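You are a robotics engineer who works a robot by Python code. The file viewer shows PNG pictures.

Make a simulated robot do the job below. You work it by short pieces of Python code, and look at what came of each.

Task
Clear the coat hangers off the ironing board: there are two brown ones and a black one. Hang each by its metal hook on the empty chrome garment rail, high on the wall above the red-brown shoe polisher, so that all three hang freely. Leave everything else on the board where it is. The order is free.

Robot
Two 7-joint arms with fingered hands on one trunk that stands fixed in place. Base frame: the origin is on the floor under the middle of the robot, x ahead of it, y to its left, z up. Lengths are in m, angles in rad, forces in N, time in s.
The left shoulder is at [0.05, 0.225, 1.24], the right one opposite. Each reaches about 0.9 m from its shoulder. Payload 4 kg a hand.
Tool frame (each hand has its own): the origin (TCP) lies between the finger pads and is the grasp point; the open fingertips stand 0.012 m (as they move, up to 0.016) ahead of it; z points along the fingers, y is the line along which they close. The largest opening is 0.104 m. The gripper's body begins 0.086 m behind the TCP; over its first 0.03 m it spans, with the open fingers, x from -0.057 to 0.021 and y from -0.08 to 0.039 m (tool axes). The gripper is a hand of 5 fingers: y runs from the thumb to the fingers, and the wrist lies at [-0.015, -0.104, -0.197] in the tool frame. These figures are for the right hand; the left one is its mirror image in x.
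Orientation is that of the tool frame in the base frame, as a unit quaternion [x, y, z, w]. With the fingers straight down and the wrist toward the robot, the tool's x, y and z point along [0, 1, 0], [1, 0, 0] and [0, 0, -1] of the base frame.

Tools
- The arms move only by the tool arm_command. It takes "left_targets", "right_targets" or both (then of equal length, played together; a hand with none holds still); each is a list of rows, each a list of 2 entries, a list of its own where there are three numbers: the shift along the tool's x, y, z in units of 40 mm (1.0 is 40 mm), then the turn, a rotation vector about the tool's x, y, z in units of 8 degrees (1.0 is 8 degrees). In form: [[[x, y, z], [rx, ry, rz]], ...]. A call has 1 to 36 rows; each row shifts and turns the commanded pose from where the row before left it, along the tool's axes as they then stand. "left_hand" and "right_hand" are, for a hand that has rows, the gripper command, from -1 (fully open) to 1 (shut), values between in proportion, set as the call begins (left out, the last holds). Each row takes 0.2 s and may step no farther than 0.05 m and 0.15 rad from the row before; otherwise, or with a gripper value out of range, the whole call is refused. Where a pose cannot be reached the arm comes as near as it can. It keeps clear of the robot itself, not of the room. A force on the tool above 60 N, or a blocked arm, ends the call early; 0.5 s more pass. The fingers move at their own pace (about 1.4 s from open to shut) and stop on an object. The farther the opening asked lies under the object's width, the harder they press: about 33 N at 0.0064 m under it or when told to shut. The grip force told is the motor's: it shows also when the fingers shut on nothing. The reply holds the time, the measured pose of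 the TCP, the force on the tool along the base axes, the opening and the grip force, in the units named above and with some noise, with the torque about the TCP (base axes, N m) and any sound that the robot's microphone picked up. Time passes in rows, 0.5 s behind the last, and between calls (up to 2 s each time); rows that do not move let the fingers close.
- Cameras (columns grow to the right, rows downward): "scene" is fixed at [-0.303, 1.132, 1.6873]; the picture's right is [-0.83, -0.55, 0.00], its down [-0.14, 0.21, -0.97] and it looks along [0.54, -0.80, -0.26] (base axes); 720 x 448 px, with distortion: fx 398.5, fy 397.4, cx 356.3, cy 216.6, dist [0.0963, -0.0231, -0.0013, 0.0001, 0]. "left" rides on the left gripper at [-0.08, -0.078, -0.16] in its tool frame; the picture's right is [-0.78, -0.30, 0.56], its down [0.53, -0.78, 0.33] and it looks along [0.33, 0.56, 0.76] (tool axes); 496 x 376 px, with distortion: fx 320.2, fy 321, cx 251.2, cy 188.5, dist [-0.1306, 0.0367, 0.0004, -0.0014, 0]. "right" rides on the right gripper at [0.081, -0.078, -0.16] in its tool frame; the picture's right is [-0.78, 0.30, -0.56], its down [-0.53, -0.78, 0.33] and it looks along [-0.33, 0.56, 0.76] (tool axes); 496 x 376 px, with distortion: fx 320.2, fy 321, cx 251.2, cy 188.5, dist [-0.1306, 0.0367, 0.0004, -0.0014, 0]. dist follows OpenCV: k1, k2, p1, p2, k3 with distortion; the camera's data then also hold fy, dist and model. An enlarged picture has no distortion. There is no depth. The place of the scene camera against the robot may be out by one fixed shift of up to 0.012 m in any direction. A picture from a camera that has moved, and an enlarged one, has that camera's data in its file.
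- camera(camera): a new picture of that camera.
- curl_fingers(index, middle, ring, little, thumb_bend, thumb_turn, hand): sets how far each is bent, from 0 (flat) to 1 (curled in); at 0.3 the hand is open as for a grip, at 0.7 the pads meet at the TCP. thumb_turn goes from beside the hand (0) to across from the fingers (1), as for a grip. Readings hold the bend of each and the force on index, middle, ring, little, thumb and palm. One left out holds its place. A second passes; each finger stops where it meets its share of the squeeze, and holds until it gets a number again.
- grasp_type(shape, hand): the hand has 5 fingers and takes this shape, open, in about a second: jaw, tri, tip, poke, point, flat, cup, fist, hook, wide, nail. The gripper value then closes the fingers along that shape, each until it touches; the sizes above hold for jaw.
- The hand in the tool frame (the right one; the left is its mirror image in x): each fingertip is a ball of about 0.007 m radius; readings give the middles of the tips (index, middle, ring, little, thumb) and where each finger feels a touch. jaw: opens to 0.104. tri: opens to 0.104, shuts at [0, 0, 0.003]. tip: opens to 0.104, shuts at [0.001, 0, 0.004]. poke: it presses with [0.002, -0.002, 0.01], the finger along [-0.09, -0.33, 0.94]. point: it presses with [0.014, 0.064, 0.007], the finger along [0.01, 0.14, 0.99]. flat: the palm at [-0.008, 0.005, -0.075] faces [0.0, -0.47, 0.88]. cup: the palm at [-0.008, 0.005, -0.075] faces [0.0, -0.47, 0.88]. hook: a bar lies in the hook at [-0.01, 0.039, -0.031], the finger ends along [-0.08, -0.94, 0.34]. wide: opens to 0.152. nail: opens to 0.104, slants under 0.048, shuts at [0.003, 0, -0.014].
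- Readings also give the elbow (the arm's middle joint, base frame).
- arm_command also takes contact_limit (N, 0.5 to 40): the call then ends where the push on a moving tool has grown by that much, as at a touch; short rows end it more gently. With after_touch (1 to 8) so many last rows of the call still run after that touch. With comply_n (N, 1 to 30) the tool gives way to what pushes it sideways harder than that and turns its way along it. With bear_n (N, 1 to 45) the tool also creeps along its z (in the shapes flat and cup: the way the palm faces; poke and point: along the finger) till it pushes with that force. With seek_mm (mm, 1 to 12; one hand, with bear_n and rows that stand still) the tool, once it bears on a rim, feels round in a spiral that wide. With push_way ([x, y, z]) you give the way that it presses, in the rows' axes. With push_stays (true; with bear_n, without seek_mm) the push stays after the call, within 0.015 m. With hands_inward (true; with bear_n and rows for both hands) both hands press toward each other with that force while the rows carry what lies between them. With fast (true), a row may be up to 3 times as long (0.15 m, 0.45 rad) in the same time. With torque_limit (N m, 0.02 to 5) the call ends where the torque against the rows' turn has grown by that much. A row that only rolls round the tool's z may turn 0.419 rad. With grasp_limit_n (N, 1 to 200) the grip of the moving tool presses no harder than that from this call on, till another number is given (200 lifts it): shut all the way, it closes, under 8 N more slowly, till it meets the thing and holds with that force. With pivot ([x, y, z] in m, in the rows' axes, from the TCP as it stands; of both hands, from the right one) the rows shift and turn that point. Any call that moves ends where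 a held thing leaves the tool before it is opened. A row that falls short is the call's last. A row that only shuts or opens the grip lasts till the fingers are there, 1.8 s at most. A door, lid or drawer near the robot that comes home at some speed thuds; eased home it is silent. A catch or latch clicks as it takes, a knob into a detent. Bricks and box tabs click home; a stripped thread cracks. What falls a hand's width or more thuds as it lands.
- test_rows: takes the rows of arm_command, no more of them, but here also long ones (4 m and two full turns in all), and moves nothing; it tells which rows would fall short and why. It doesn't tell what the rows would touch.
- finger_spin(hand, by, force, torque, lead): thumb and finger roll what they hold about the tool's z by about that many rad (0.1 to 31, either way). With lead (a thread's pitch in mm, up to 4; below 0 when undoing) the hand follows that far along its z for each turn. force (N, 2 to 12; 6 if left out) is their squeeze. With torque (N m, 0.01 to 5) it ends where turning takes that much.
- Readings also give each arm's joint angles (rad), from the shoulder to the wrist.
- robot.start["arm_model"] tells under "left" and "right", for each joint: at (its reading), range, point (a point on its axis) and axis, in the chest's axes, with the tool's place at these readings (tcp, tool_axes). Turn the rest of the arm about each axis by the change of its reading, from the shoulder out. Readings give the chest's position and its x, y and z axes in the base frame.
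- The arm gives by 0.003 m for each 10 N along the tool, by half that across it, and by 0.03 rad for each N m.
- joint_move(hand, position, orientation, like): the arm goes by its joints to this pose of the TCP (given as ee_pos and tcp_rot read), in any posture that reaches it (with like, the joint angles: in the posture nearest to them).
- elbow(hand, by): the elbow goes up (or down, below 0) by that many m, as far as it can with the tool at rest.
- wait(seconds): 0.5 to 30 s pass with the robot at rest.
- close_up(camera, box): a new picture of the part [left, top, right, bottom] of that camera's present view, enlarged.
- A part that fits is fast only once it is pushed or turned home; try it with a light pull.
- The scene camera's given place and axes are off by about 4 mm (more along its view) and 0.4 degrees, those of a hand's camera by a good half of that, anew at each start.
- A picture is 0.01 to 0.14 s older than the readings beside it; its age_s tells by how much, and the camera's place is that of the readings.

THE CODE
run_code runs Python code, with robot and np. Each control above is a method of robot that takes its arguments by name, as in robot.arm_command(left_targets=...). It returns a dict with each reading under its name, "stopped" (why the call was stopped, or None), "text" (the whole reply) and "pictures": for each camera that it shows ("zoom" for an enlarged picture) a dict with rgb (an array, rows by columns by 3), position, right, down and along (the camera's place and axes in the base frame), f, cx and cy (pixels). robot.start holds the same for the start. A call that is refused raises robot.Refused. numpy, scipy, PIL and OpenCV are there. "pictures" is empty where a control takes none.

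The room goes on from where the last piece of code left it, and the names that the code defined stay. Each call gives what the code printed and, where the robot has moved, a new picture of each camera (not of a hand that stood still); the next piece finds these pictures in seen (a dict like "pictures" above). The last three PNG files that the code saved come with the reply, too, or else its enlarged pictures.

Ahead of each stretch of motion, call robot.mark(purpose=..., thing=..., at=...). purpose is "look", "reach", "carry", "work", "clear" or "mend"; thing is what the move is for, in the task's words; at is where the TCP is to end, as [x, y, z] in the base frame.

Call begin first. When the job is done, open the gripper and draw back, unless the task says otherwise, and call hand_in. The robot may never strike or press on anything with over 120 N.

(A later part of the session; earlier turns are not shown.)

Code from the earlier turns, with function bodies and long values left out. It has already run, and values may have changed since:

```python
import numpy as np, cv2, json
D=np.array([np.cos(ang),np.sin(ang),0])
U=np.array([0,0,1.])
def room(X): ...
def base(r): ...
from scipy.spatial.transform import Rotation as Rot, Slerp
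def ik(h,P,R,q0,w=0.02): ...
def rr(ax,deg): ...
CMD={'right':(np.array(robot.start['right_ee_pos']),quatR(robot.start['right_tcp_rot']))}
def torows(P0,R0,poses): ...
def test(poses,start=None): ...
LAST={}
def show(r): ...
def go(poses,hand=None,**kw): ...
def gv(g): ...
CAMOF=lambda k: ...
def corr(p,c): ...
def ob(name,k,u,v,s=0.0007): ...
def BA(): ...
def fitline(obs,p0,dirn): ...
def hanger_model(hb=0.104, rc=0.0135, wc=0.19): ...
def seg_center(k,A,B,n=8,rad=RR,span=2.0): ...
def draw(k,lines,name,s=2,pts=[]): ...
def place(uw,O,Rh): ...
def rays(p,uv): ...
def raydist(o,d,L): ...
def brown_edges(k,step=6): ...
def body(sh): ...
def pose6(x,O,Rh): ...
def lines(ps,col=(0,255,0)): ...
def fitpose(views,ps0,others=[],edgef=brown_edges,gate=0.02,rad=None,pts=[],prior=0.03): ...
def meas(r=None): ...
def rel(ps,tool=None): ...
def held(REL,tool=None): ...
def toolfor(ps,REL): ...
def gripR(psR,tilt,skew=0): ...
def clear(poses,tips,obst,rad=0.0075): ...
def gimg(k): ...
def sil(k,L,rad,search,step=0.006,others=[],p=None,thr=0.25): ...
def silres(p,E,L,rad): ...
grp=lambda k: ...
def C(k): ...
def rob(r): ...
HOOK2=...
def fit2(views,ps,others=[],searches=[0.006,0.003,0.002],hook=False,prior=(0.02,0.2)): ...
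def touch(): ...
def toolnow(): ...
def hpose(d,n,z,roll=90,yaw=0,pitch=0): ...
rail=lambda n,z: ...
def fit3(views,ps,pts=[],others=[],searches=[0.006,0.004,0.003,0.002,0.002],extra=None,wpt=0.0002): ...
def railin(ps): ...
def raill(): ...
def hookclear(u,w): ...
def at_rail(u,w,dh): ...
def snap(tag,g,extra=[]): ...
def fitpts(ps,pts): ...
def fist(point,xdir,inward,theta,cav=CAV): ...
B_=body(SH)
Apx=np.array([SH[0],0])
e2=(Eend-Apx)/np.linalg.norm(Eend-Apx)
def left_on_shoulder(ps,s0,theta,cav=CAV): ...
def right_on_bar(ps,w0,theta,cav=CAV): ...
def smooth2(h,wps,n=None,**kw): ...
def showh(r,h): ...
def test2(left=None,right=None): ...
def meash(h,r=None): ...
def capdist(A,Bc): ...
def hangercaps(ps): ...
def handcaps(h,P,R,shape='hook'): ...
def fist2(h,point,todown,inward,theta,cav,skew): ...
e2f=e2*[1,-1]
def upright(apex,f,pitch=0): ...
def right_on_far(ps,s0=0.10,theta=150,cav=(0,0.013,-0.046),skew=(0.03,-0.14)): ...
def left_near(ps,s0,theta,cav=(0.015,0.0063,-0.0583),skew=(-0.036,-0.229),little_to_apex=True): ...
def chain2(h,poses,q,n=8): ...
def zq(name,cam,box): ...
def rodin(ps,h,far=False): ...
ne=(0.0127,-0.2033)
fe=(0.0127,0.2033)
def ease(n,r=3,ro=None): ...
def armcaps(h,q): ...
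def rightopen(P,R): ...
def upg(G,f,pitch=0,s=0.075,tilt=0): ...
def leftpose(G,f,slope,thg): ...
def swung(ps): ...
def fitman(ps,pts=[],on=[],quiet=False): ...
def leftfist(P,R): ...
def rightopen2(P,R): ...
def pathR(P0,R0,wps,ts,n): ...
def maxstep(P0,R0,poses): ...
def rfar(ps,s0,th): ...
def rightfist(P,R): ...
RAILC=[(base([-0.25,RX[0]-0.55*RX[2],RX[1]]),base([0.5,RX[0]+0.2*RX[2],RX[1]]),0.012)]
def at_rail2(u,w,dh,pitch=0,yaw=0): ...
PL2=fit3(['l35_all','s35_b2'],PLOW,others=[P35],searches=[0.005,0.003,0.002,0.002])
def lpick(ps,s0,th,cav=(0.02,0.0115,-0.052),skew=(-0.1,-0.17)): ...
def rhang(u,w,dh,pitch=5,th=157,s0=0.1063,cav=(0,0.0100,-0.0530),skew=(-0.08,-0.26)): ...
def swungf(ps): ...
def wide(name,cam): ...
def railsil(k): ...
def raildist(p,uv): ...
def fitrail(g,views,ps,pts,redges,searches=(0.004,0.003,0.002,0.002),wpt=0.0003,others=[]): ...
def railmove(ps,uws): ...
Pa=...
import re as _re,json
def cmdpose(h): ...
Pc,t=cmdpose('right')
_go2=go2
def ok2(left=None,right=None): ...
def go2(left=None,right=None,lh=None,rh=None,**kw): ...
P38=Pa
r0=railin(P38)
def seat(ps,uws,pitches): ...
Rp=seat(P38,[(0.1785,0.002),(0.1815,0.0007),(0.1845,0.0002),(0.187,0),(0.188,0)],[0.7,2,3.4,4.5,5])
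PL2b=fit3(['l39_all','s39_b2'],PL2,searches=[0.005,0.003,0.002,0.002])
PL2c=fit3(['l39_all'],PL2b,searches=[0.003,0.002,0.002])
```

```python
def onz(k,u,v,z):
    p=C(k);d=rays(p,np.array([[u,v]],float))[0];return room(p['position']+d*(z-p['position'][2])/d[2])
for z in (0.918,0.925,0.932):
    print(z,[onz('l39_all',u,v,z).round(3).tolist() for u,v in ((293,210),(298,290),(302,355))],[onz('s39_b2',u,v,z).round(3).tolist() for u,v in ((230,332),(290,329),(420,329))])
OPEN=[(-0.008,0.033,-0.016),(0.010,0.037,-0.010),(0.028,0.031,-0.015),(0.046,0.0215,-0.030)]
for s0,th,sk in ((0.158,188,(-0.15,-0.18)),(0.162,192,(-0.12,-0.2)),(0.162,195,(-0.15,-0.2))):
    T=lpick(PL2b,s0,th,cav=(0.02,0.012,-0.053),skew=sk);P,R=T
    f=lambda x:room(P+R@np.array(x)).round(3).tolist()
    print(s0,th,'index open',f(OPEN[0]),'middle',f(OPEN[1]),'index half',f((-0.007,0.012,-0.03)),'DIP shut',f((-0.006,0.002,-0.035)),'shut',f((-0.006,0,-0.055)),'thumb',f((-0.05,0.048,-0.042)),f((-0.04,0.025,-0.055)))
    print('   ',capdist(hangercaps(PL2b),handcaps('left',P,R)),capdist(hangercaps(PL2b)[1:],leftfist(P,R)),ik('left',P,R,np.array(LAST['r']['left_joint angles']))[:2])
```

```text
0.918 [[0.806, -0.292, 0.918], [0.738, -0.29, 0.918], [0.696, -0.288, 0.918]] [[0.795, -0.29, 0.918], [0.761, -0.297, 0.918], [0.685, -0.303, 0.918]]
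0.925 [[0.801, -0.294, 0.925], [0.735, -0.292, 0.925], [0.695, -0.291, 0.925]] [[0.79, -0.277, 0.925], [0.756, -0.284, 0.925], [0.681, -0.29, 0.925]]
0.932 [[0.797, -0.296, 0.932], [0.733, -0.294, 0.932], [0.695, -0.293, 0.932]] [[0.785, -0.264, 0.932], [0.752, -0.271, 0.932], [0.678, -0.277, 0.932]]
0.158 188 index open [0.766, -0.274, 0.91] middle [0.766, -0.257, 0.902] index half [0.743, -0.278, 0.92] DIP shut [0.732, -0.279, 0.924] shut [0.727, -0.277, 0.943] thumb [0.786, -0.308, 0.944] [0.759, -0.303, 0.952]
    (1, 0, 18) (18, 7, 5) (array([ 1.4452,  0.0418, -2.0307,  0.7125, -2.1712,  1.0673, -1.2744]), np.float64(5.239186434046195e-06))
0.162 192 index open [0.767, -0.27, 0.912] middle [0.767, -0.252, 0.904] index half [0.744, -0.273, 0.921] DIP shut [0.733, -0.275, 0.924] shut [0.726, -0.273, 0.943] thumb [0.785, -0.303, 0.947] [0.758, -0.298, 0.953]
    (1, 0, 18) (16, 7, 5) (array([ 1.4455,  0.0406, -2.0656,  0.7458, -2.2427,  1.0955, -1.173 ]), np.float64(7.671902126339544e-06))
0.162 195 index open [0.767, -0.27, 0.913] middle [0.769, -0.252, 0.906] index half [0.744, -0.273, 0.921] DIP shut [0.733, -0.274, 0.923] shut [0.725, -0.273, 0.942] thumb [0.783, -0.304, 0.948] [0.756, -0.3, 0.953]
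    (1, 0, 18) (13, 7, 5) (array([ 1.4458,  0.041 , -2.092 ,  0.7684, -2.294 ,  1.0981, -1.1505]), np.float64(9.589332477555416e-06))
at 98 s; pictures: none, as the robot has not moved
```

```python
PR0,RR0=CMD['right'];PL0,RL0=CMD['left']
TP=lpick(PL2b,0.16,190,cav=(0.02,0.0125,-0.053),skew=(-0.12,-0.19))
outw=TP[1][:,1]-U*TP[1][2,1];outw/=np.linalg.norm(outw)
n=13
Lp=pathR(PL0,RL0,[(TP[0]+outw*0.011+U*0.03,TP[1]),(TP[0]+outw*0.008+U*0.003,TP[1]),TP],[5,10,13],n)
upv=RR0@np.array([0,0.956,-0.29])
Rp=pathR(PR0,RR0,[(PR0,RR0),(PR0+upv*0.024-D*0.004,RR0),(PR0+upv*0.027-D*0.10,RR0)],[3,7,13],n)
Hh=at_rail2(0.187,0,0.357)
print([capdist(hangercaps(PL2b),handcaps('left',*p))[0] for p in Lp]);print([capdist(hangercaps(Hh),handcaps('right',*p))[0] for p in Rp],[capdist(RAILC,handcaps('right',*p))[0] for p in Rp])
robot.mark(purpose='clear',thing='brown hanger 1: let go on the rail (left hand reaches for brown hanger 2)',at=Rp[-1][0].tolist())
r=go2(left=Lp,right=Rp,rh=-1.0)
```

```text
[47, 39, 30, 21, 16, 15, 16, 12, 8, 5, 3, 2, 1]
[8, 8, 8, 9, 12, 17, 21, 23, 17, 22, 32, 44, 50] [78, 78, 78, 76, 73, 72, 73, 72, 66, 63, 66, 71, 74]
left t 101.2 stopped None tcp(room) [ 0.736  -0.276   0.8878] F [1.1 0.5 0.7] tq [-0.04  0.02  0.02] gap 0.0399 grip 0.1 lag [-0.4 -0.3 -0.6] 0.4
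  q [1.477, 0.016, -2.152, 0.717, -2.108, 1.056, -1.197] elbow [0.3969, 0.2127, 1.198] bend [0.59, 0.53, 0.58, 0.68, 0.76, 0.13] ff [0.0, 0.0, 0.1, 0.1, 1.1, 0.0]
  tips [[-0.0085, 0.0323, -0.0158], [0.0103, 0.0368, -0.0099], [0.028, 0.0311, -0.015], [0.0458, 0.0215, -0.0296], [-0.0502, 0.0484, -0.0421]]
   ['left_touch: [-, -, -, -, [-0.0422, 0.0242, -0.0471]]']
right t 101.2 stopped None tcp(room) [ 0.2982 -0.7356  1.5636] F [ 0.1 -0.7  1. ] tq [-0.03 -0.01 -0.02] gap 0.0399 grip 0.1 lag [ 1.1  1.5 -0.8] 0.5
  q [2.416, 1.019, -2.162, 0.709, 0.274, 0.963, 2.321] elbow [0.1888, -0.5155, 1.3796] bend [0.59, 0.53, 0.58, 0.67, 0.34, 0.13] ff [0.0, 0.1, 0.0, 0.1, 0.1, 0.0]
  tips [[0.0087, 0.0332, -0.0164], [-0.0098, 0.0374, -0.0113], [-0.0283, 0.0312, -0.0164], [-0.0472, 0.0218, -0.0297], [0.0495, 0.0478, -0.0405]]
   []
at 101 s; pictures: scene, right, left
```

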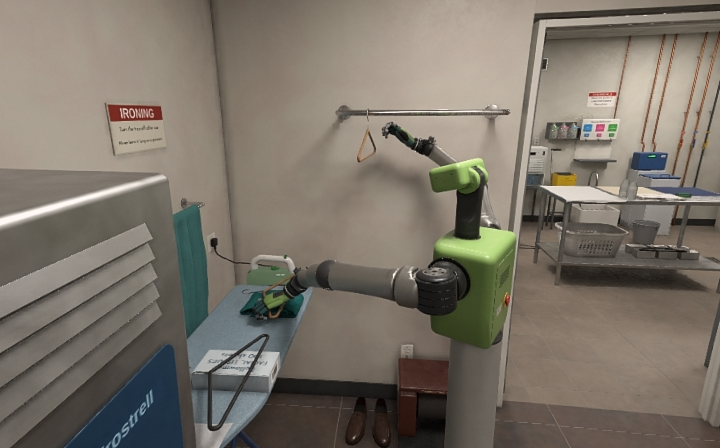

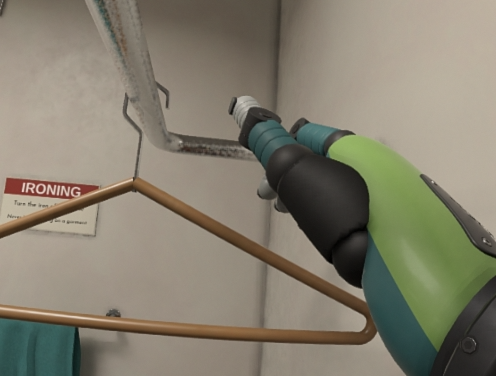

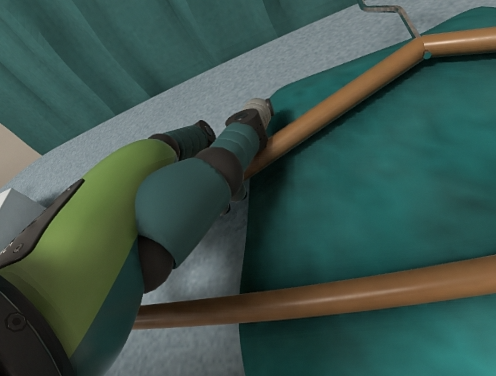

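```python
zq('l40_all','left',[0,0,496,376]);zq('s40_b2','scene',[225,260,325,325]);zq('s40_all','scene',[330,98,442,168])
PL3=fit3(['l40_all'],PL2b,searches=[0.005,0.003,0.002,0.002]);rodin(PL3,'left')
draw('l40_all',lines(PL3),'a.png',s=2);draw('s40_b2',lines(PL3),'b.png',s=1.5)
```

```text
med mm [('l40_all', 115, 0.17)] pts mm []
O [ 0.6824 -0.3911  0.9415] u [ 0.9999 -0.0124 -0.0097] w [-0.0122 -0.9997  0.0203]
  x -0.03 s 0.108 [ 0.0181 -0.0437]
  x -0.006 s 0.132 [ 0.0153 -0.0479]
  x 0.011 s 0.149 [ 0.0134 -0.0508]
  x 0.028 s 0.167 [ 0.0114 -0.0538]
  x 0.046 s 0.185 [ 0.0094 -0.0569]
  theta hanger -166.9 dir [ 0.979 -0.112 -0.17 ] gravity in tool [ 0.16 -0.17  0.97]
at 101 s; pictures: s40_all.png, a.png, b.png
```

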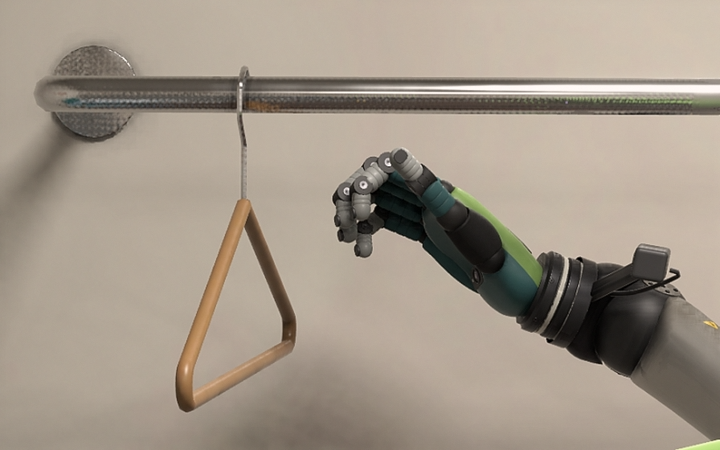

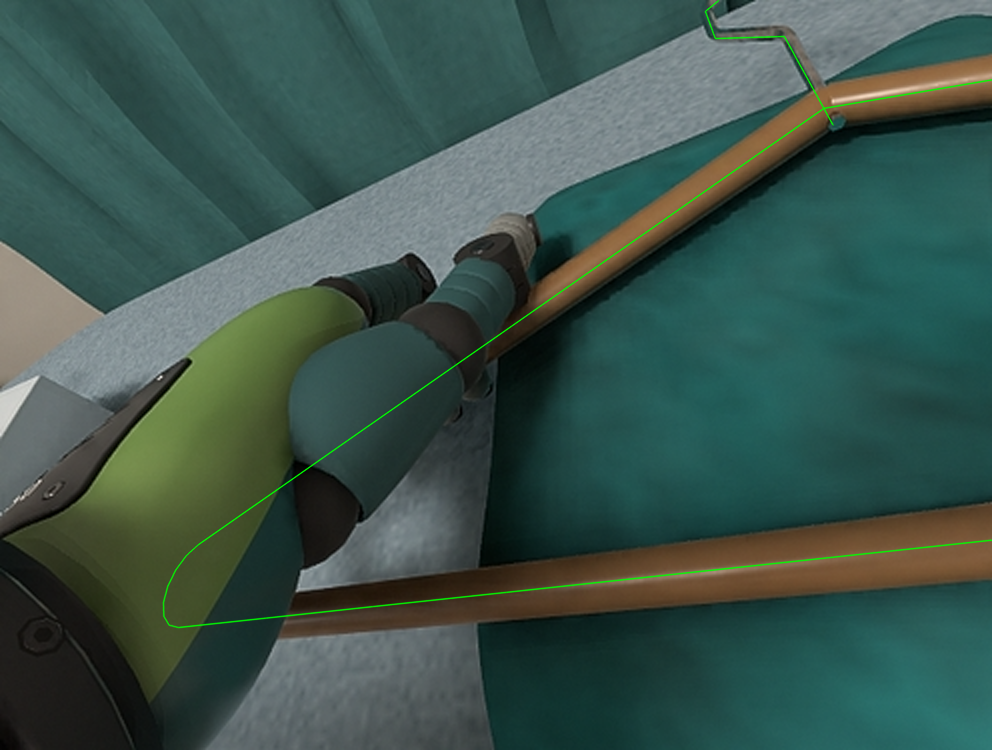

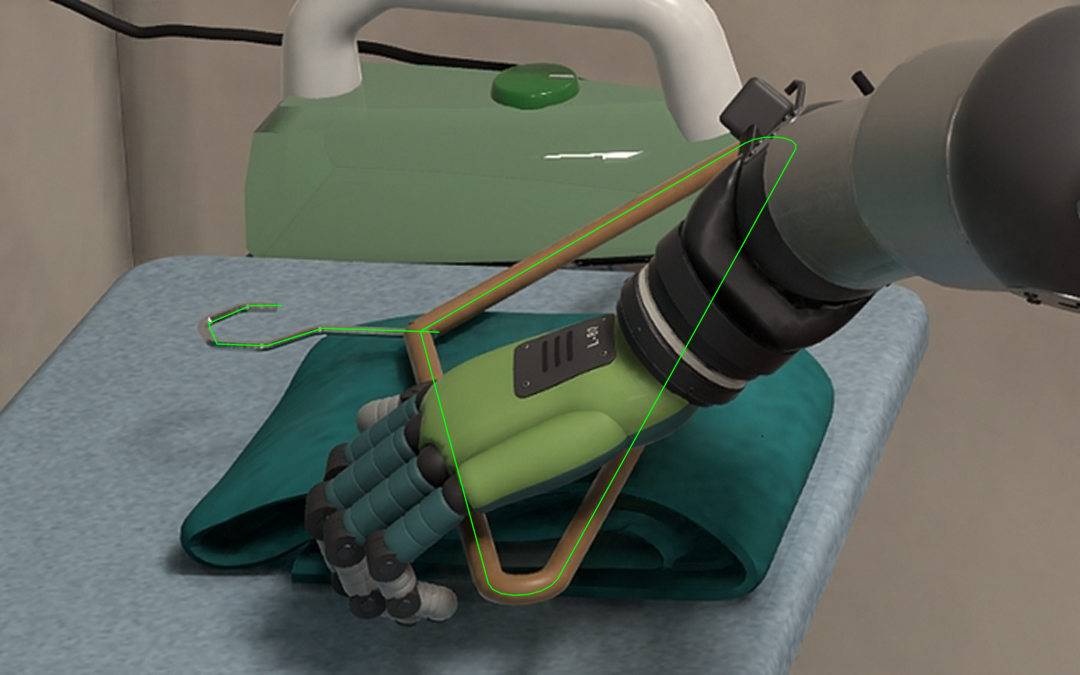

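```python
H1=(at_rail2(0.187,0,0.372,0,-9))
PRES=upright((0.58,-0.08,1.22),20,2)
CAVR=(0,0.014,-0.050);SKR=(-0.07,-0.2)
TG=rfar(PRES,0.108,158);upv=TG[1]@np.array([0,0.94,-0.34])
Wt=(TG[0]+upv*0.075,TG[1])
PR0,RR0=CMD['right'];PL0,RL0=CMD['left']
Rm=Slerp([0,1],Rot.from_matrix([RR0,Wt[1]]))(0.4).as_matrix()
n=15
Rp=pathR(PR0,RR0,[(base([0.29,-0.66,1.40]),Rm),Wt],[7,15],n);print(maxstep(PR0,RR0,Rp),room(Wt[0]))
q2=np.array(LAST['r']['right_joint angles']);o=[]
for p in Rp:
    q2=ik('right',*p,q2)[0];o.append(capdist(hangercaps(H1),handcaps('right',*p)+armcaps('right',q2))[0])
print(o,q2.round(2))
Lp=[CMD['left']]*n
robot.mark(purpose='reach',thing='brown hanger 2',at=PL0.tolist())
ok2(Lp,Rp)
```

```text
(np.float64(0.058), np.float64(0.021)) [ 0.4956 -0.4632  1.2222]
[46, 44, 43, 53, 54, 58, 65, 75, 87, 100, 118, 142, 166, 185, 194] [ 1.45  1.05 -1.61  1.89  2.22  0.6  -0.38]
at 101 s; pictures: scene
```

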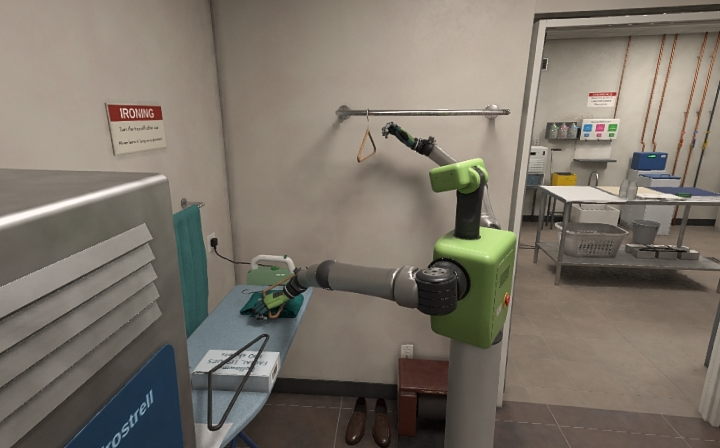

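```python
n=18
Rp=pathR(PR0,RR0,[(base([0.30,-0.65,1.40]),Rm),Wt],[9,18],n);print(maxstep(PR0,RR0,Rp))
r=go2(left=[CMD['left']]*n,right=Rp,lh=1.0,grasp_limit_n=20)
```

```text
(np.float64(0.049), np.float64(0.019))
left t 105.3 stopped None tcp(room) [ 0.7362 -0.2767  0.8876] F [ 0.7 -0.4 -0.9] tq [-0.04 -0.03  0.01] gap 0.0012 grip 20.1 lag [-0.2 -1.  -0.8] 0.1
  q [1.475, 0.014, -2.152, 0.716, -2.11, 1.054, -1.194] elbow [0.3971, 0.2144, 1.1988] bend [1.0, 1.0, 1.0, 0.93, 0.76, 0.14] ff [3.8, 0.4, 0.1, 1.8, 0.8, 0.0]
  tips [[-0.0067, 0.0032, -0.0579], [0.0098, 0.0012, -0.0588], [0.027, -0.0012, -0.0619], [0.0439, -0.0012, -0.0602], [-0.0488, 0.0495, -0.0413]]
   ['left_touch: [[-0.0104, 0.02, -0.0499], [0.0096, 0.0074, -0.0564], -, [0.0449, 0.0044, -0.0593], [-0.0392, 0.0194, -0.05]]']
right t 105.3 stopped None tcp(room) [ 0.4939 -0.4616  1.2234] F [ 0.5 -0.1 -0.1] tq [ 0.   -0.01 -0.01] gap 0.0399 grip 0.0 lag [-1.7  1.5  1.2] 0.4
  q [1.609, 1.038, -1.801, 1.901, 2.218, 0.667, -0.3] elbow [0.2458, -0.5169, 1.2426] bend [0.59, 0.53, 0.58, 0.67, 0.34, 0.13] ff [0.0, 0.0, 0.1, 0.1, 0.0, 0.0]
  tips [[0.0087, 0.0332, -0.0164], [-0.0098, 0.0374, -0.0113], [-0.0283, 0.0312, -0.0164], [-0.0472, 0.0218, -0.0297], [0.0495, 0.0478, -0.0405]]
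   []
at 105 s; pictures: scene, right, left
```

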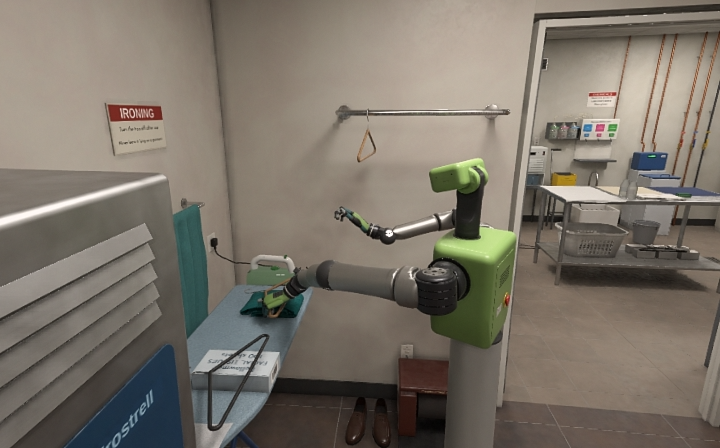

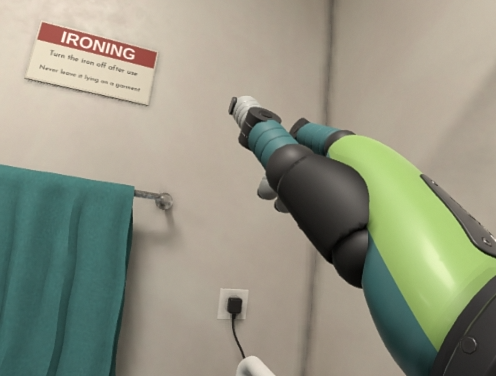

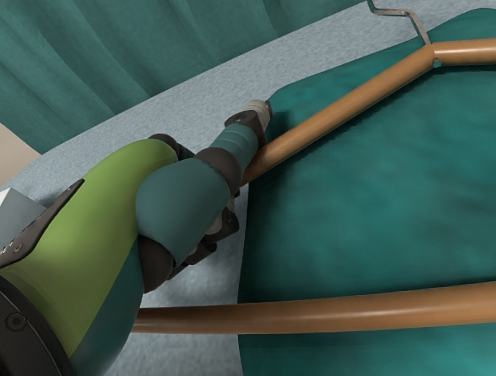

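```python
zq('l41_all','left',[0,0,496,376])
PL4=fit3(['l41_all'],PL3,searches=[0.006,0.004,0.003,0.002,0.002]);rodin(PL4,'left')
PL0,RL0=CMD['left']
def ltool(ps,s0,thg,cav,skew):
    """left tool pose on the near shoulder with gravity at the angle thg in the hand"""
    e=ps[1][:,:2]@e2;pt=place((Apx+s0*e2)[None],*ps)[0]
    return fist2('left',pt,e,-U,thg,cav,skew)
def measrod(ps,h,x0,far=False):
    P,R=CMD[h];e=ps[1][:,:2]@(e2f if far else e2);a=R.T@(place(Apx[None],*ps)[0]-P);t=R.T@e;s=(x0-a[0])/t[0];tt=t/abs(t[0])
    g=-R[2]-t*(-R[2]@t);return s,a+s*t,tt[1:],np.degrees(np.arctan2(g[2],g[1]))%360
s0,cav,sk,thg=measrod(PL4,'left',0.02);print(s0,cav,sk,thg)
for th in (95,97,99,101):
    T=ltool(PL4,s0,th,cav,sk);print(th,((T[0]-PL0)*1000).round(1),np.degrees(Rot.from_matrix(T[1]@RL0.T).magnitude()))
```

```text
med mm [('l41_all', 116, 0.19)] pts mm []
O [ 0.6745 -0.3897  0.9425] u [ 0.9985 -0.053  -0.0159] w [-0.0529 -0.9986  0.006 ]
  x -0.03 s 0.108 [ 0.0141 -0.0464]
  x -0.006 s 0.133 [ 0.0124 -0.0508]
  x 0.011 s 0.15 [ 0.0112 -0.0539]
  x 0.028 s 0.167 [ 0.01  -0.057]
  x 0.046 s 0.186 [ 0.0087 -0.0603]
  theta hanger -166.1 dir [ 0.981 -0.069 -0.179] gravity in tool [ 0.16 -0.17  0.97]
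0.15915453896396556 [ 0.02    0.0106 -0.0555] [-0.0704 -0.1822] 99.82324295456011
95 [-2.3 -2.8  0.4] 3.926121359120362
97 [-1.1 -1.3  0.2] 1.9043753866992417
99 [ 0.1  0.1 -0. ] 0.11515372760466473
101 [ 1.3  1.5 -0.1] 2.1323732461197835
at 105 s; pictures: l41_all.png
```

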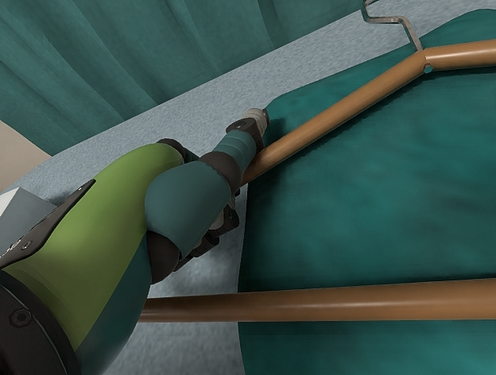

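```python
def standup(ps,phi,lift=0,pitch=0,shift=(0,0,0)):
    O,Rh=ps;R1=rr(Rh[:,1],phi)@Rh
    if R1[2,0]<0 and phi>5:R1=rr(Rh[:,1],-phi)@Rh
    hz=np.cross(R1[:,1],U);hz/=np.linalg.norm(hz);Rp_=rr(hz,pitch)
    return O+U*lift+base(shift),Rp_@R1
cav1=(0.02,0.0115,-0.055);sk1=(-0.07,-0.28)
Hs=[standup(PL4,20,0.003,1,(0,0.003,0)),standup(PL4,45,0.008,2,(0,0.012,0)),standup(PL4,70,0.02,3,(-0.003,0.022,0)),standup(PL4,88,0.06,4,(-0.02,0.03,0)),upright((0.665,-0.02,1.185),23,3),PRES]
ths=[99,99,99,102,112,120]
Lw=[ltool(h,s0,t,cav1,sk1 if i else (-0.07,-0.24)) for i,(h,t) in enumerate(zip(Hs,ths))]
ts=[4,8,12,16,21,28];n=28
Lp=pathR(PL0,RL0,Lw,ts,n);print(maxstep(PL0,RL0,Lp))
q=np.array(LAST['r']['left_joint angles']);q2=np.array(LAST['r']['right_joint angles'])
for h,T in zip(Hs,Lw):
    q,wst,mg,pts=chain2('left',[T],q,4)
    print(q.round(2),wst,'low hand z',min(min(a[2],b[2])-r for a,b,r in leftfist(*T)).round(3),'far end',room(place(B_[[13]],*h)[0]).round(3),'h-right',capdist(hangercaps(h),handcaps('right',*CMD['right'])+armcaps('right',q2)),'hands',capdist(leftfist(*T)+armcaps('left',q),handcaps('right',*CMD['right'])+armcaps('right',q2))[0],capdist(leftfist(*T)+armcaps('left',q),handcaps('right',*TG))[0])
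test2(Lp)
```

```text
(np.float64(0.023), np.float64(0.07))
[ 1.49  0.17 -2.02  0.98 -2.4   1.03 -0.94] 0.0 low hand z 0.919 far end [ 0.676 -0.59   0.954] h-right (328, 8, 16) hands 222 164
[ 1.56  0.31 -2.08  1.24 -2.6   0.93 -0.63] 0.0001 low hand z 0.937 far end [ 0.673 -0.581  0.968] h-right (316, 16, 13) hands 225 170
[ 1.57  0.47 -2.04  1.45 -2.81  0.84 -0.54] 0.0001 low hand z 0.957 far end [ 0.665 -0.57   0.986] h-right (277, 21, 10) hands 240 186
[ 1.66  0.56 -2.05  1.64 -2.84  0.83 -0.56] 0.007 low hand z 0.997 far end [ 0.644 -0.561  1.03 ] h-right (205, 21, 7) hands 237 188
[ 2.16  0.28 -2.55  1.98 -2.84  1.06 -0.01] 0.0052 low hand z 1.07 far end [ 0.552 -0.545  1.095] h-right (120, 16, 13) hands 183 167
[ 2.08  0.28 -2.28  2.18 -2.81  1.47 -0.21] 0.0004 low hand z 1.108 far end [ 0.438 -0.554  1.127] h-right (51, 16, 17) hands 130 119
['left hand would fall short: row 15, 16, 17 (row 15: joint 5 at its end (1 is at the shoulder); short by 0.012 m and 0.035 rad; another posture of the arm reaches the last pose)']
at 105 s; pictures: scene
```

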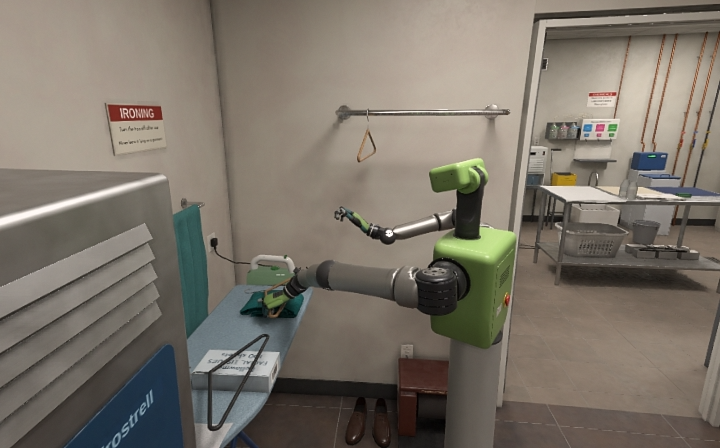

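```python
def yawed(ps,deg,s=0.159):
    G=place((Apx+s*e2)[None],*ps)[0];Rr=rr(U,deg);return G+Rr@(ps[0]-G),Rr@ps[1]
def plan(ths,fp,ap,yaws):
    PR=upright(ap,fp,2)
    Hs=[standup(PL4,20,0.003,1,(0,0.003,0)),standup(PL4,45,0.008,2,(0,0.012,0)),yawed(standup(PL4,70,0.02,3,(-0.003,0.022,0)),yaws[0]),yawed(standup(PL4,88,0.06,4,(-0.02,0.03,0)),yaws[1]),upright((0.675,-0.02,1.185),(fp+26+yaws[1])/2,3),PR]
    Lw=[ltool(h,s0,t,cav1,sk1 if i else (-0.07,-0.24)) for i,(h,t) in enumerate(zip(Hs,ths))]
    return Hs,Lw,pathR(PL0,RL0,Lw,ts,n),PR
for ths,fp,ap,yaws in (([97,93,90,88,92,98],20,(0.58,-0.08,1.22),(0,0)),([97,95,93,93,97,103],12,(0.60,-0.08,1.22),(-2,-5)),([97,93,90,90,95,100],12,(0.60,-0.08,1.22),(-2,-5))):
    Hs,Lw,Lp,PR=plan(ths,fp,ap,yaws);q=np.array(LAST['r']['left_joint angles']);o=[]
    for T in Lw:q,wst,mg,pts=chain2('left',[T],q,4);o.append(q[[2,4,5]].round(2).tolist())
    print(ths,fp,o,q.round(2));test2(Lp)
```

```text
[97, 93, 90, 88, 92, 98] 20 [[-2.0, -2.37, 1.02], [-2.0, -2.52, 0.87], [-1.86, -2.62, 0.73], [-1.65, -2.51, 0.71], [-1.57, -2.51, 0.94], [-1.69, -2.61, 1.23]] [ 1.67  0.65 -1.69  2.18 -2.61  1.23 -0.81]
['every row is in reach']
[97, 95, 93, 93, 97, 103] 12 [[-2.0, -2.37, 1.02], [-2.02, -2.55, 0.89], [-1.87, -2.7, 0.74], [-1.56, -2.61, 0.7], [-1.43, -2.56, 0.88], [-1.48, -2.69, 1.1]] [ 1.46  0.69 -1.48  2.08 -2.69  1.1  -1.09]
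['every row is in reach']
[97, 93, 90, 90, 95, 100] 12 [[-2.0, -2.37, 1.02], [-2.0, -2.52, 0.87], [-1.83, -2.61, 0.71], [-1.59, -2.5, 0.66], [-1.46, -2.5, 0.86], [-1.47, -2.61, 1.07]] [ 1.47  0.7  -1.47  2.07 -2.61  1.07 -1.12]
['every row is in reach']
at 105 s; pictures: scene
```

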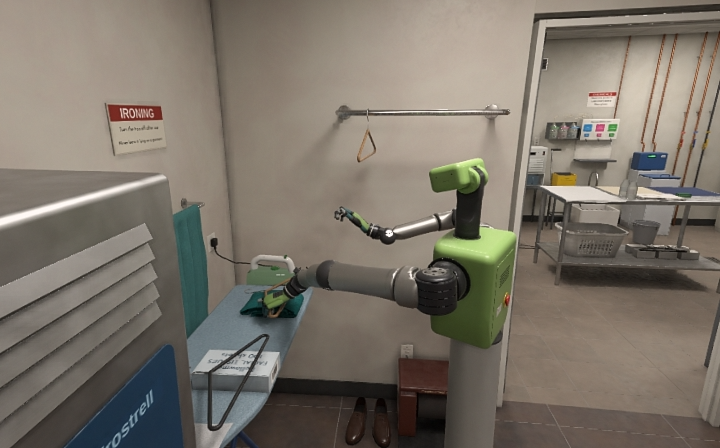

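```python
Hs,Lw,Lp,PRES=plan([97,94,91,90,94,101],20,(0.58,-0.08,1.22),(0,0))
Lp=pathR(PL0,RL0,Lw[:4],[4,7,10,15],15);print(maxstep(PL0,RL0,Lp))
robot.mark(purpose='carry',thing='brown hanger 2: lift it off the towel and up to the right hand',at=Lw[-1][0].tolist())
r=go2(left=Lp)
zq('l42_all','left',[0,0,496,376]);zq('s42_b2','scene',[220,235,340,330]);zq('r42_all','right',[0,0,496,376])
for k in ('l42_all','s42_b2'): draw(k,lines(Hs[3]),k+'_d.png',s=2 if k[0]=='l' else 1.5)
```

```text
(np.float64(0.016), np.float64(0.087))
left t 108.8 stopped None tcp(room) [ 0.6503 -0.2636  1.0125] F [ 0.6  0.6 -0.6] tq [0.06 0.   0.02] gap 0.0 grip 20.0 lag [-0.1  0.1 -0.2] 0.2
  q [1.712, 0.6, -2.072, 1.616, -2.625, 0.602, -0.675] elbow [0.3485, 0.4088, 1.2718] bend [1.0, 1.0, 1.0, 0.97, 0.81, 0.13] ff [4.4, 0.0, 0.8, 1.4, 0.0, 1.3]
  tips [[-0.0084, -0.001, -0.0647], [0.0101, -0.0034, -0.068], [0.027, -0.0054, -0.0707], [0.0439, -0.0024, -0.0642], [-0.0391, 0.0533, -0.0437]]
   ['left_touch: [[-0.0072, 0.0029, -0.0567], -, [0.0279, 0.0122, -0.0634], [0.043, 0.0026, -0.0671], -]']
right t 108.8 stopped None tcp(room) [ 0.4937 -0.4616  1.2235] F [-0.3 -0.5  0.3] tq [-0.01 -0.   -0.01] gap 0.0399 grip 0.0 lag [-1.9  1.5  1.3] 0.4
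  q [1.611, 1.04, -1.801, 1.901, 2.218, 0.665, -0.3] elbow [0.2458, -0.5169, 1.2426] bend [0.59, 0.53, 0.58, 0.67, 0.34, 0.13] ff [0.1, 0.0, 0.1, 0.0, 0.0, 0.1]
  tips [[0.0087, 0.0332, -0.0164], [-0.0098, 0.0374, -0.0113], [-0.0283, 0.0312, -0.0164], [-0.0472, 0.0218, -0.0297], [0.0495, 0.0478, -0.0405]]
   []
at 109 s; pictures: scene, left, r42_all.png, l42_all_d.png, s42_b2_d.png
```

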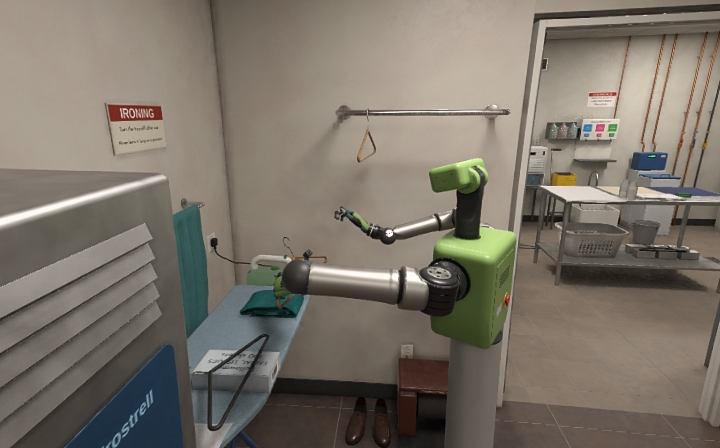

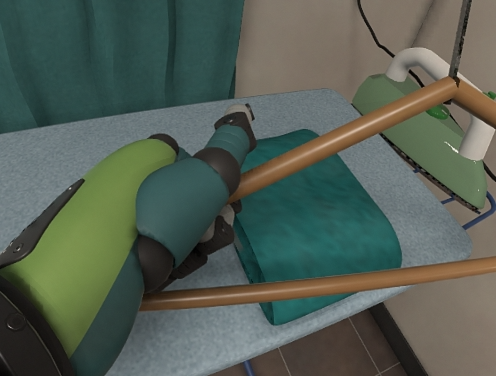

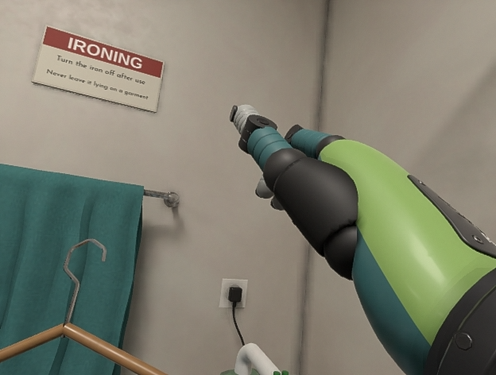

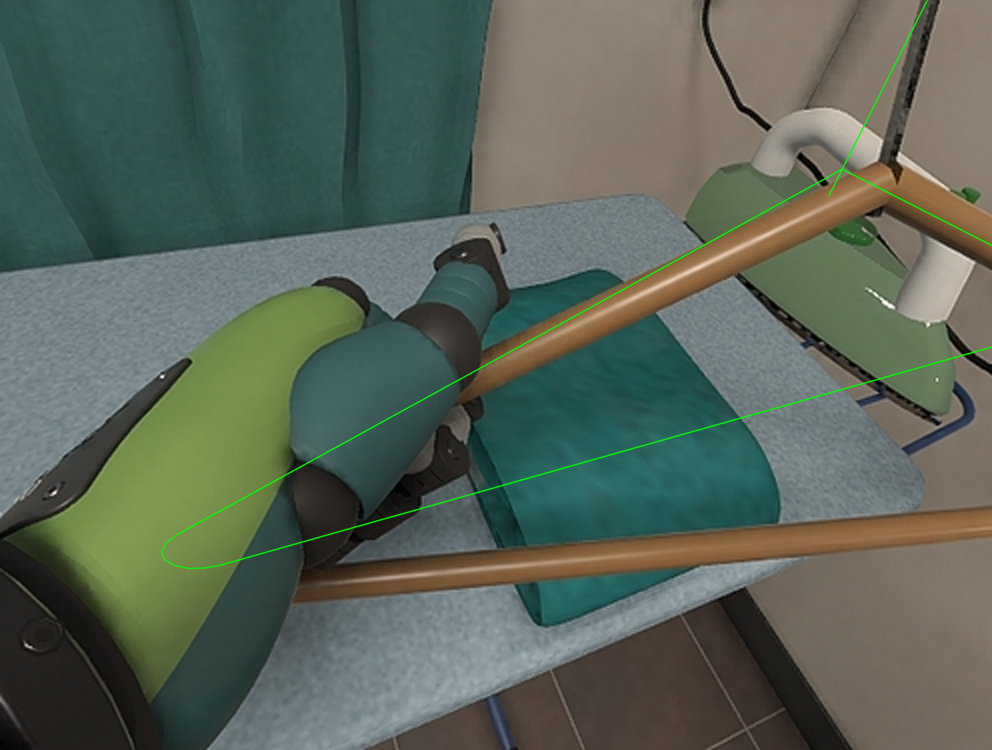

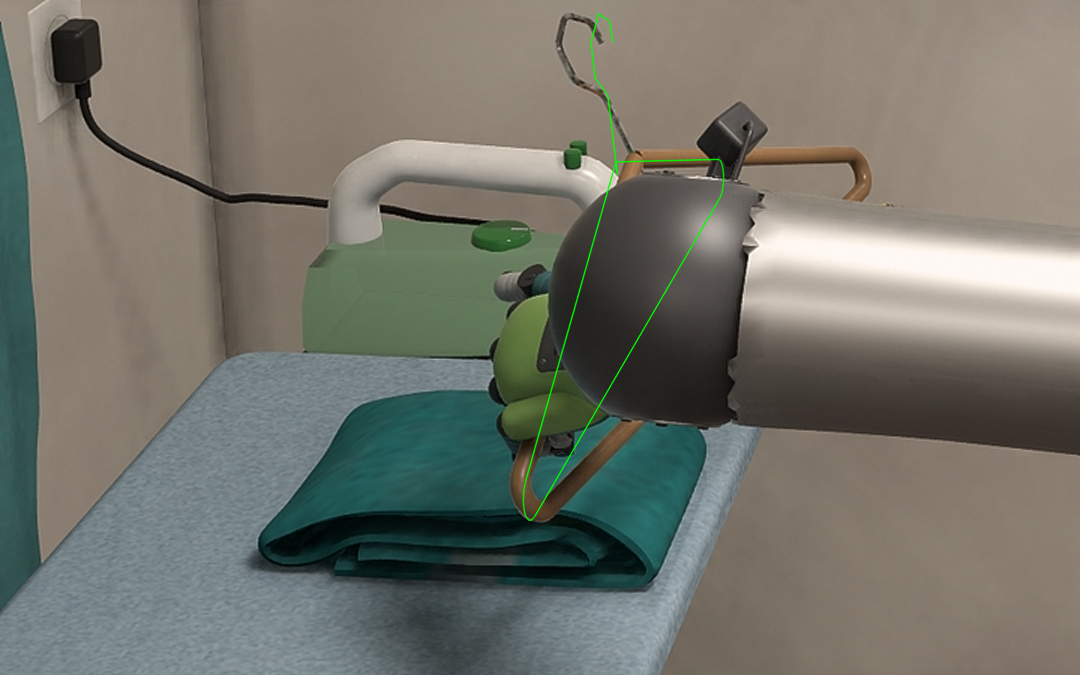

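```python
Pa=fitman(Hs[3],[('l42_all',Apx,444,93),('r42_all',Apx,67,329),('r42_all',HOOK2[1],77,284),('r42_all',HOOK2[6],105,260),('r42_all',HOOK2[4],91,240),('s42_b2',fe,576,117),('s42_b2',ne,355,340),('s42_b2',HOOK2[6],401,28)],[('l42_all','near',245,187),('l42_all','bar',160,292),('l42_all','bar',490,261)])
P42=fit3(['l42_all','r42_all','s42_b2'],Pa,searches=[0.004,0.003,0.002,0.002]);rodin(P42,'left')
for k in ('l42_all','s42_b2'): draw(k,lines(P42),k+'_d.png',s=1.5)
print(measrod(P42,'left',0.02))
```

```text
[-1.   0.4 -0.8  0.5  0.4  0.9 -1.   1.5  0.2  0.5 -0.9 -2.4 -0.9 -3.   1.5  0.4  0.2  0.2  0.1] [ 0.6004 -0.3438  1.0148] [ 0.4014 -0.0321  0.9154] [-0.2707 -0.9589  0.0851]
med mm [('l42_all', 143, 0.3), ('r42_all', 44, 0.39), ('s42_b2', 197, 0.75)] pts mm []
O [ 0.6006 -0.3428  1.0166] u [ 0.4091 -0.0344  0.9119] w [-0.2695 -0.9593  0.0847]
  x -0.03 s 0.109 [ 0.0066 -0.0508]
  x -0.006 s 0.134 [ 0.0062 -0.0583]
  x 0.011 s 0.152 [ 0.0059 -0.0636]
  x 0.028 s 0.17 [ 0.0057 -0.0689]
  x 0.046 s 0.188 [ 0.0054 -0.0745]
  theta hanger 125.5 dir [ 0.955 -0.016 -0.297] gravity in tool [ 0.7  -0.05  0.72]
(np.float64(0.16123194732303744), array([ 0.02  ,  0.0058, -0.0664]), array([-0.0167, -0.3108]), np.float64(92.79678589580408))
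at 109 s; pictures: l42_all_d.png, s42_b2_d.png
```

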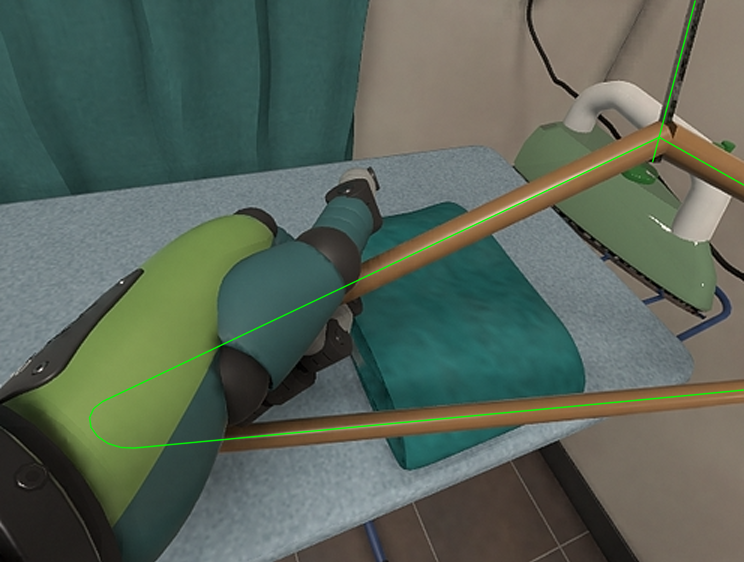

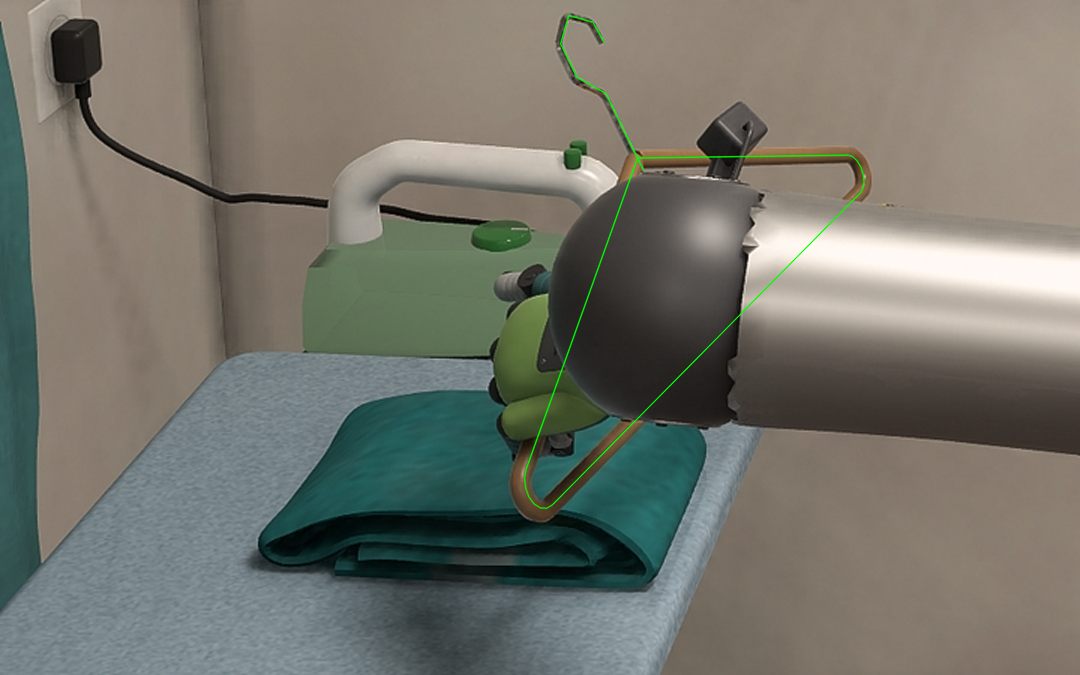

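```python
RLrel=rel(P42,CMD['left']);PL0,RL0=CMD['left']
def tilted(ps,tau):
    A=place(Apx[None],*ps)[0];Rr=rr(ps[1][:,1],tau)
    if (Rr@ps[1][:,0])@ps[1][:,2]<0:Rr=Rr.T
    return A+Rr@(ps[0]-A),Rr@ps[1]
for tau,fp in ((8,14),(12,15),(16,16)):
    PR=tilted(upright((0.595,-0.08,1.22),fp,2),tau);T=toolfor(PR,RLrel)
    Rm=Slerp([0,1],Rot.from_matrix([RL0,T[1]]))(0.35).as_matrix()
    Lp=smooth2('left',[(0.5*(PL0+T[0])+[0.012,0.008,0.006],Rm),T],v=0.025,w=0.06)
    q,wst,mg,pts=chain2('left',Lp[2::3]+[T],np.array(LAST['r']['left_joint angles']),2)
    print(tau,len(Lp),q.round(2),mg,'u',PR[1][:,0].round(2),min(capdist(hangercaps(held(RLrel,p)),handcaps('right',*CMD['right']))[0] for p in Lp),capdist(hangercaps(swung(PR)),handcaps('right',*CMD['right']))[0]);test2(Lp)
```

```text
8 10 [ 1.85  0.53 -1.99  2.1  -2.8   1.23 -0.52] 0.05 u [0.13 0.07 0.99] 48 57
['every row is in reach']
12 11 [ 1.83  0.54 -1.92  2.11 -2.71  1.25 -0.56] 0.15 u [0.19 0.09 0.98] 47 58
['every row is in reach']
16 11 [ 1.82  0.54 -1.88  2.12 -2.62  1.26 -0.58] 0.22 u [0.26 0.11 0.96] 45 57
['every row is in reach']
at 109 s; pictures: scene
```

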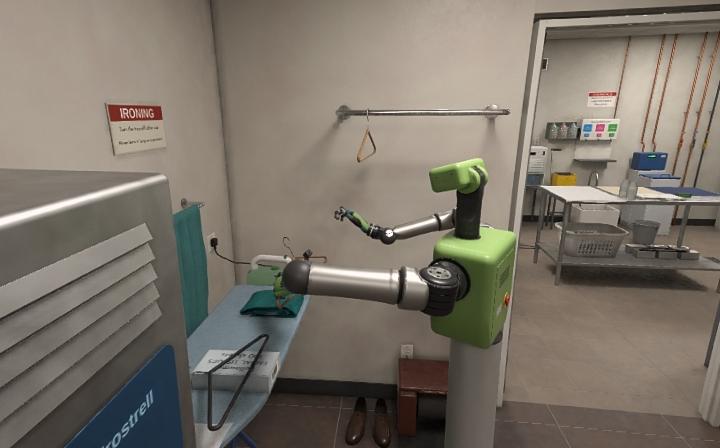

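```python
PR=tilted(upright((0.595,-0.08,1.22),14.5,2),10);T=toolfor(PR,RLrel)
Rm=Slerp([0,1],Rot.from_matrix([RL0,T[1]]))(0.35).as_matrix()
Lp=smooth2('left',[(0.5*(PL0+T[0])+[0.012,0.008,0.006],Rm),T],v=0.025,w=0.06)
robot.mark(purpose='carry',thing='brown hanger 2: up to the right hand',at=T[0].tolist())
r=go2(left=Lp)
zq('l43_all','left',[0,0,496,376]);zq('s43_all','scene',[260,185,420,295]);zq('r43_all','right',[0,0,496,376])
P43=fit3(['l43_all','r43_all','s43_all'],PR,searches=[0.008,0.006,0.004,0.003,0.002,0.002]);rodin(P43,'left')
for k in ('l43_all','r43_all','s43_all'): draw(k,lines(P43),k+'_d.png',s=1.5)
```

```text
left t 111.4 stopped None tcp(room) [ 0.5096 -0.2761  1.1165] F [ 0.5 -0.4 -1.5] tq [ 0.09 -0.02 -0.01] gap 0.0 grip 20.4 lag [ 0.5 -1.5  1. ] 0.4
  q [1.876, 0.52, -1.99, 2.101, -2.74, 1.216, -0.511] elbow [0.3497, 0.3841, 1.328] bend [1.0, 1.0, 1.0, 0.97, 0.81, 0.13] ff [4.5, 0.6, 3.4, 1.1, 0.1, 2.3]
  tips [[-0.0084, -0.001, -0.0647], [0.0101, -0.0034, -0.068], [0.028, -0.005, -0.0757], [0.0439, -0.0024, -0.0642], [-0.0391, 0.0533, -0.0437]]
   ['left_touch: [[-0.0063, 0.0021, -0.0584], [0.0108, 0.0012, -0.0638], [0.0269, 0.0117, -0.0637], [0.0436, 0.0018, -0.0673], -]']
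right t 111.4 stopped None tcp(room) [ 0.4937 -0.4615  1.2236] F [ 0.6  1.3 -0.1] tq [-0.01 -0.02  0.05] gap 0.0399 grip 0.2 lag [-1.8  1.6  1.4] 0.4
  q [1.611, 1.04, -1.801, 1.901, 2.218, 0.665, -0.3] elbow [0.2458, -0.5169, 1.2426] bend [0.59, 0.53, 0.58, 0.67, 0.34, 0.13] ff [0.1, 0.1, 0.1, 0.0, 0.0, 0.0]
  tips [[0.0087, 0.0332, -0.0164], [-0.0098, 0.0374, -0.0113], [-0.0283, 0.0312, -0.0164], [-0.0472, 0.0218, -0.0297], [0.0495, 0.0478, -0.0405]]
   []
med mm [('l43_all', 149, 0.49), ('r43_all', 58, 0.08), ('s43_all', 158, 0.55)] pts mm []
O [ 0.4678 -0.3586  1.1082] u [ 0.1654 -0.0088  0.9862] w [-0.2211 -0.9748  0.0284]
  x -0.03 s 0.11 [ 0.0083 -0.0496]
  x -0.006 s 0.136 [ 0.0074 -0.0574]
  x 0.011 s 0.153 [ 0.0069 -0.0629]
  x 0.028 s 0.171 [ 0.0063 -0.0684]
  x 0.046 s 0.19 [ 0.0057 -0.0742]
  theta hanger 124.7 dir [ 0.951 -0.033 -0.308] gravity in tool [ 0.67 -0.29  0.69]
at 111 s; pictures: scene, left, l43_all_d.png, r43_all_d.png, s43_all_d.png
```

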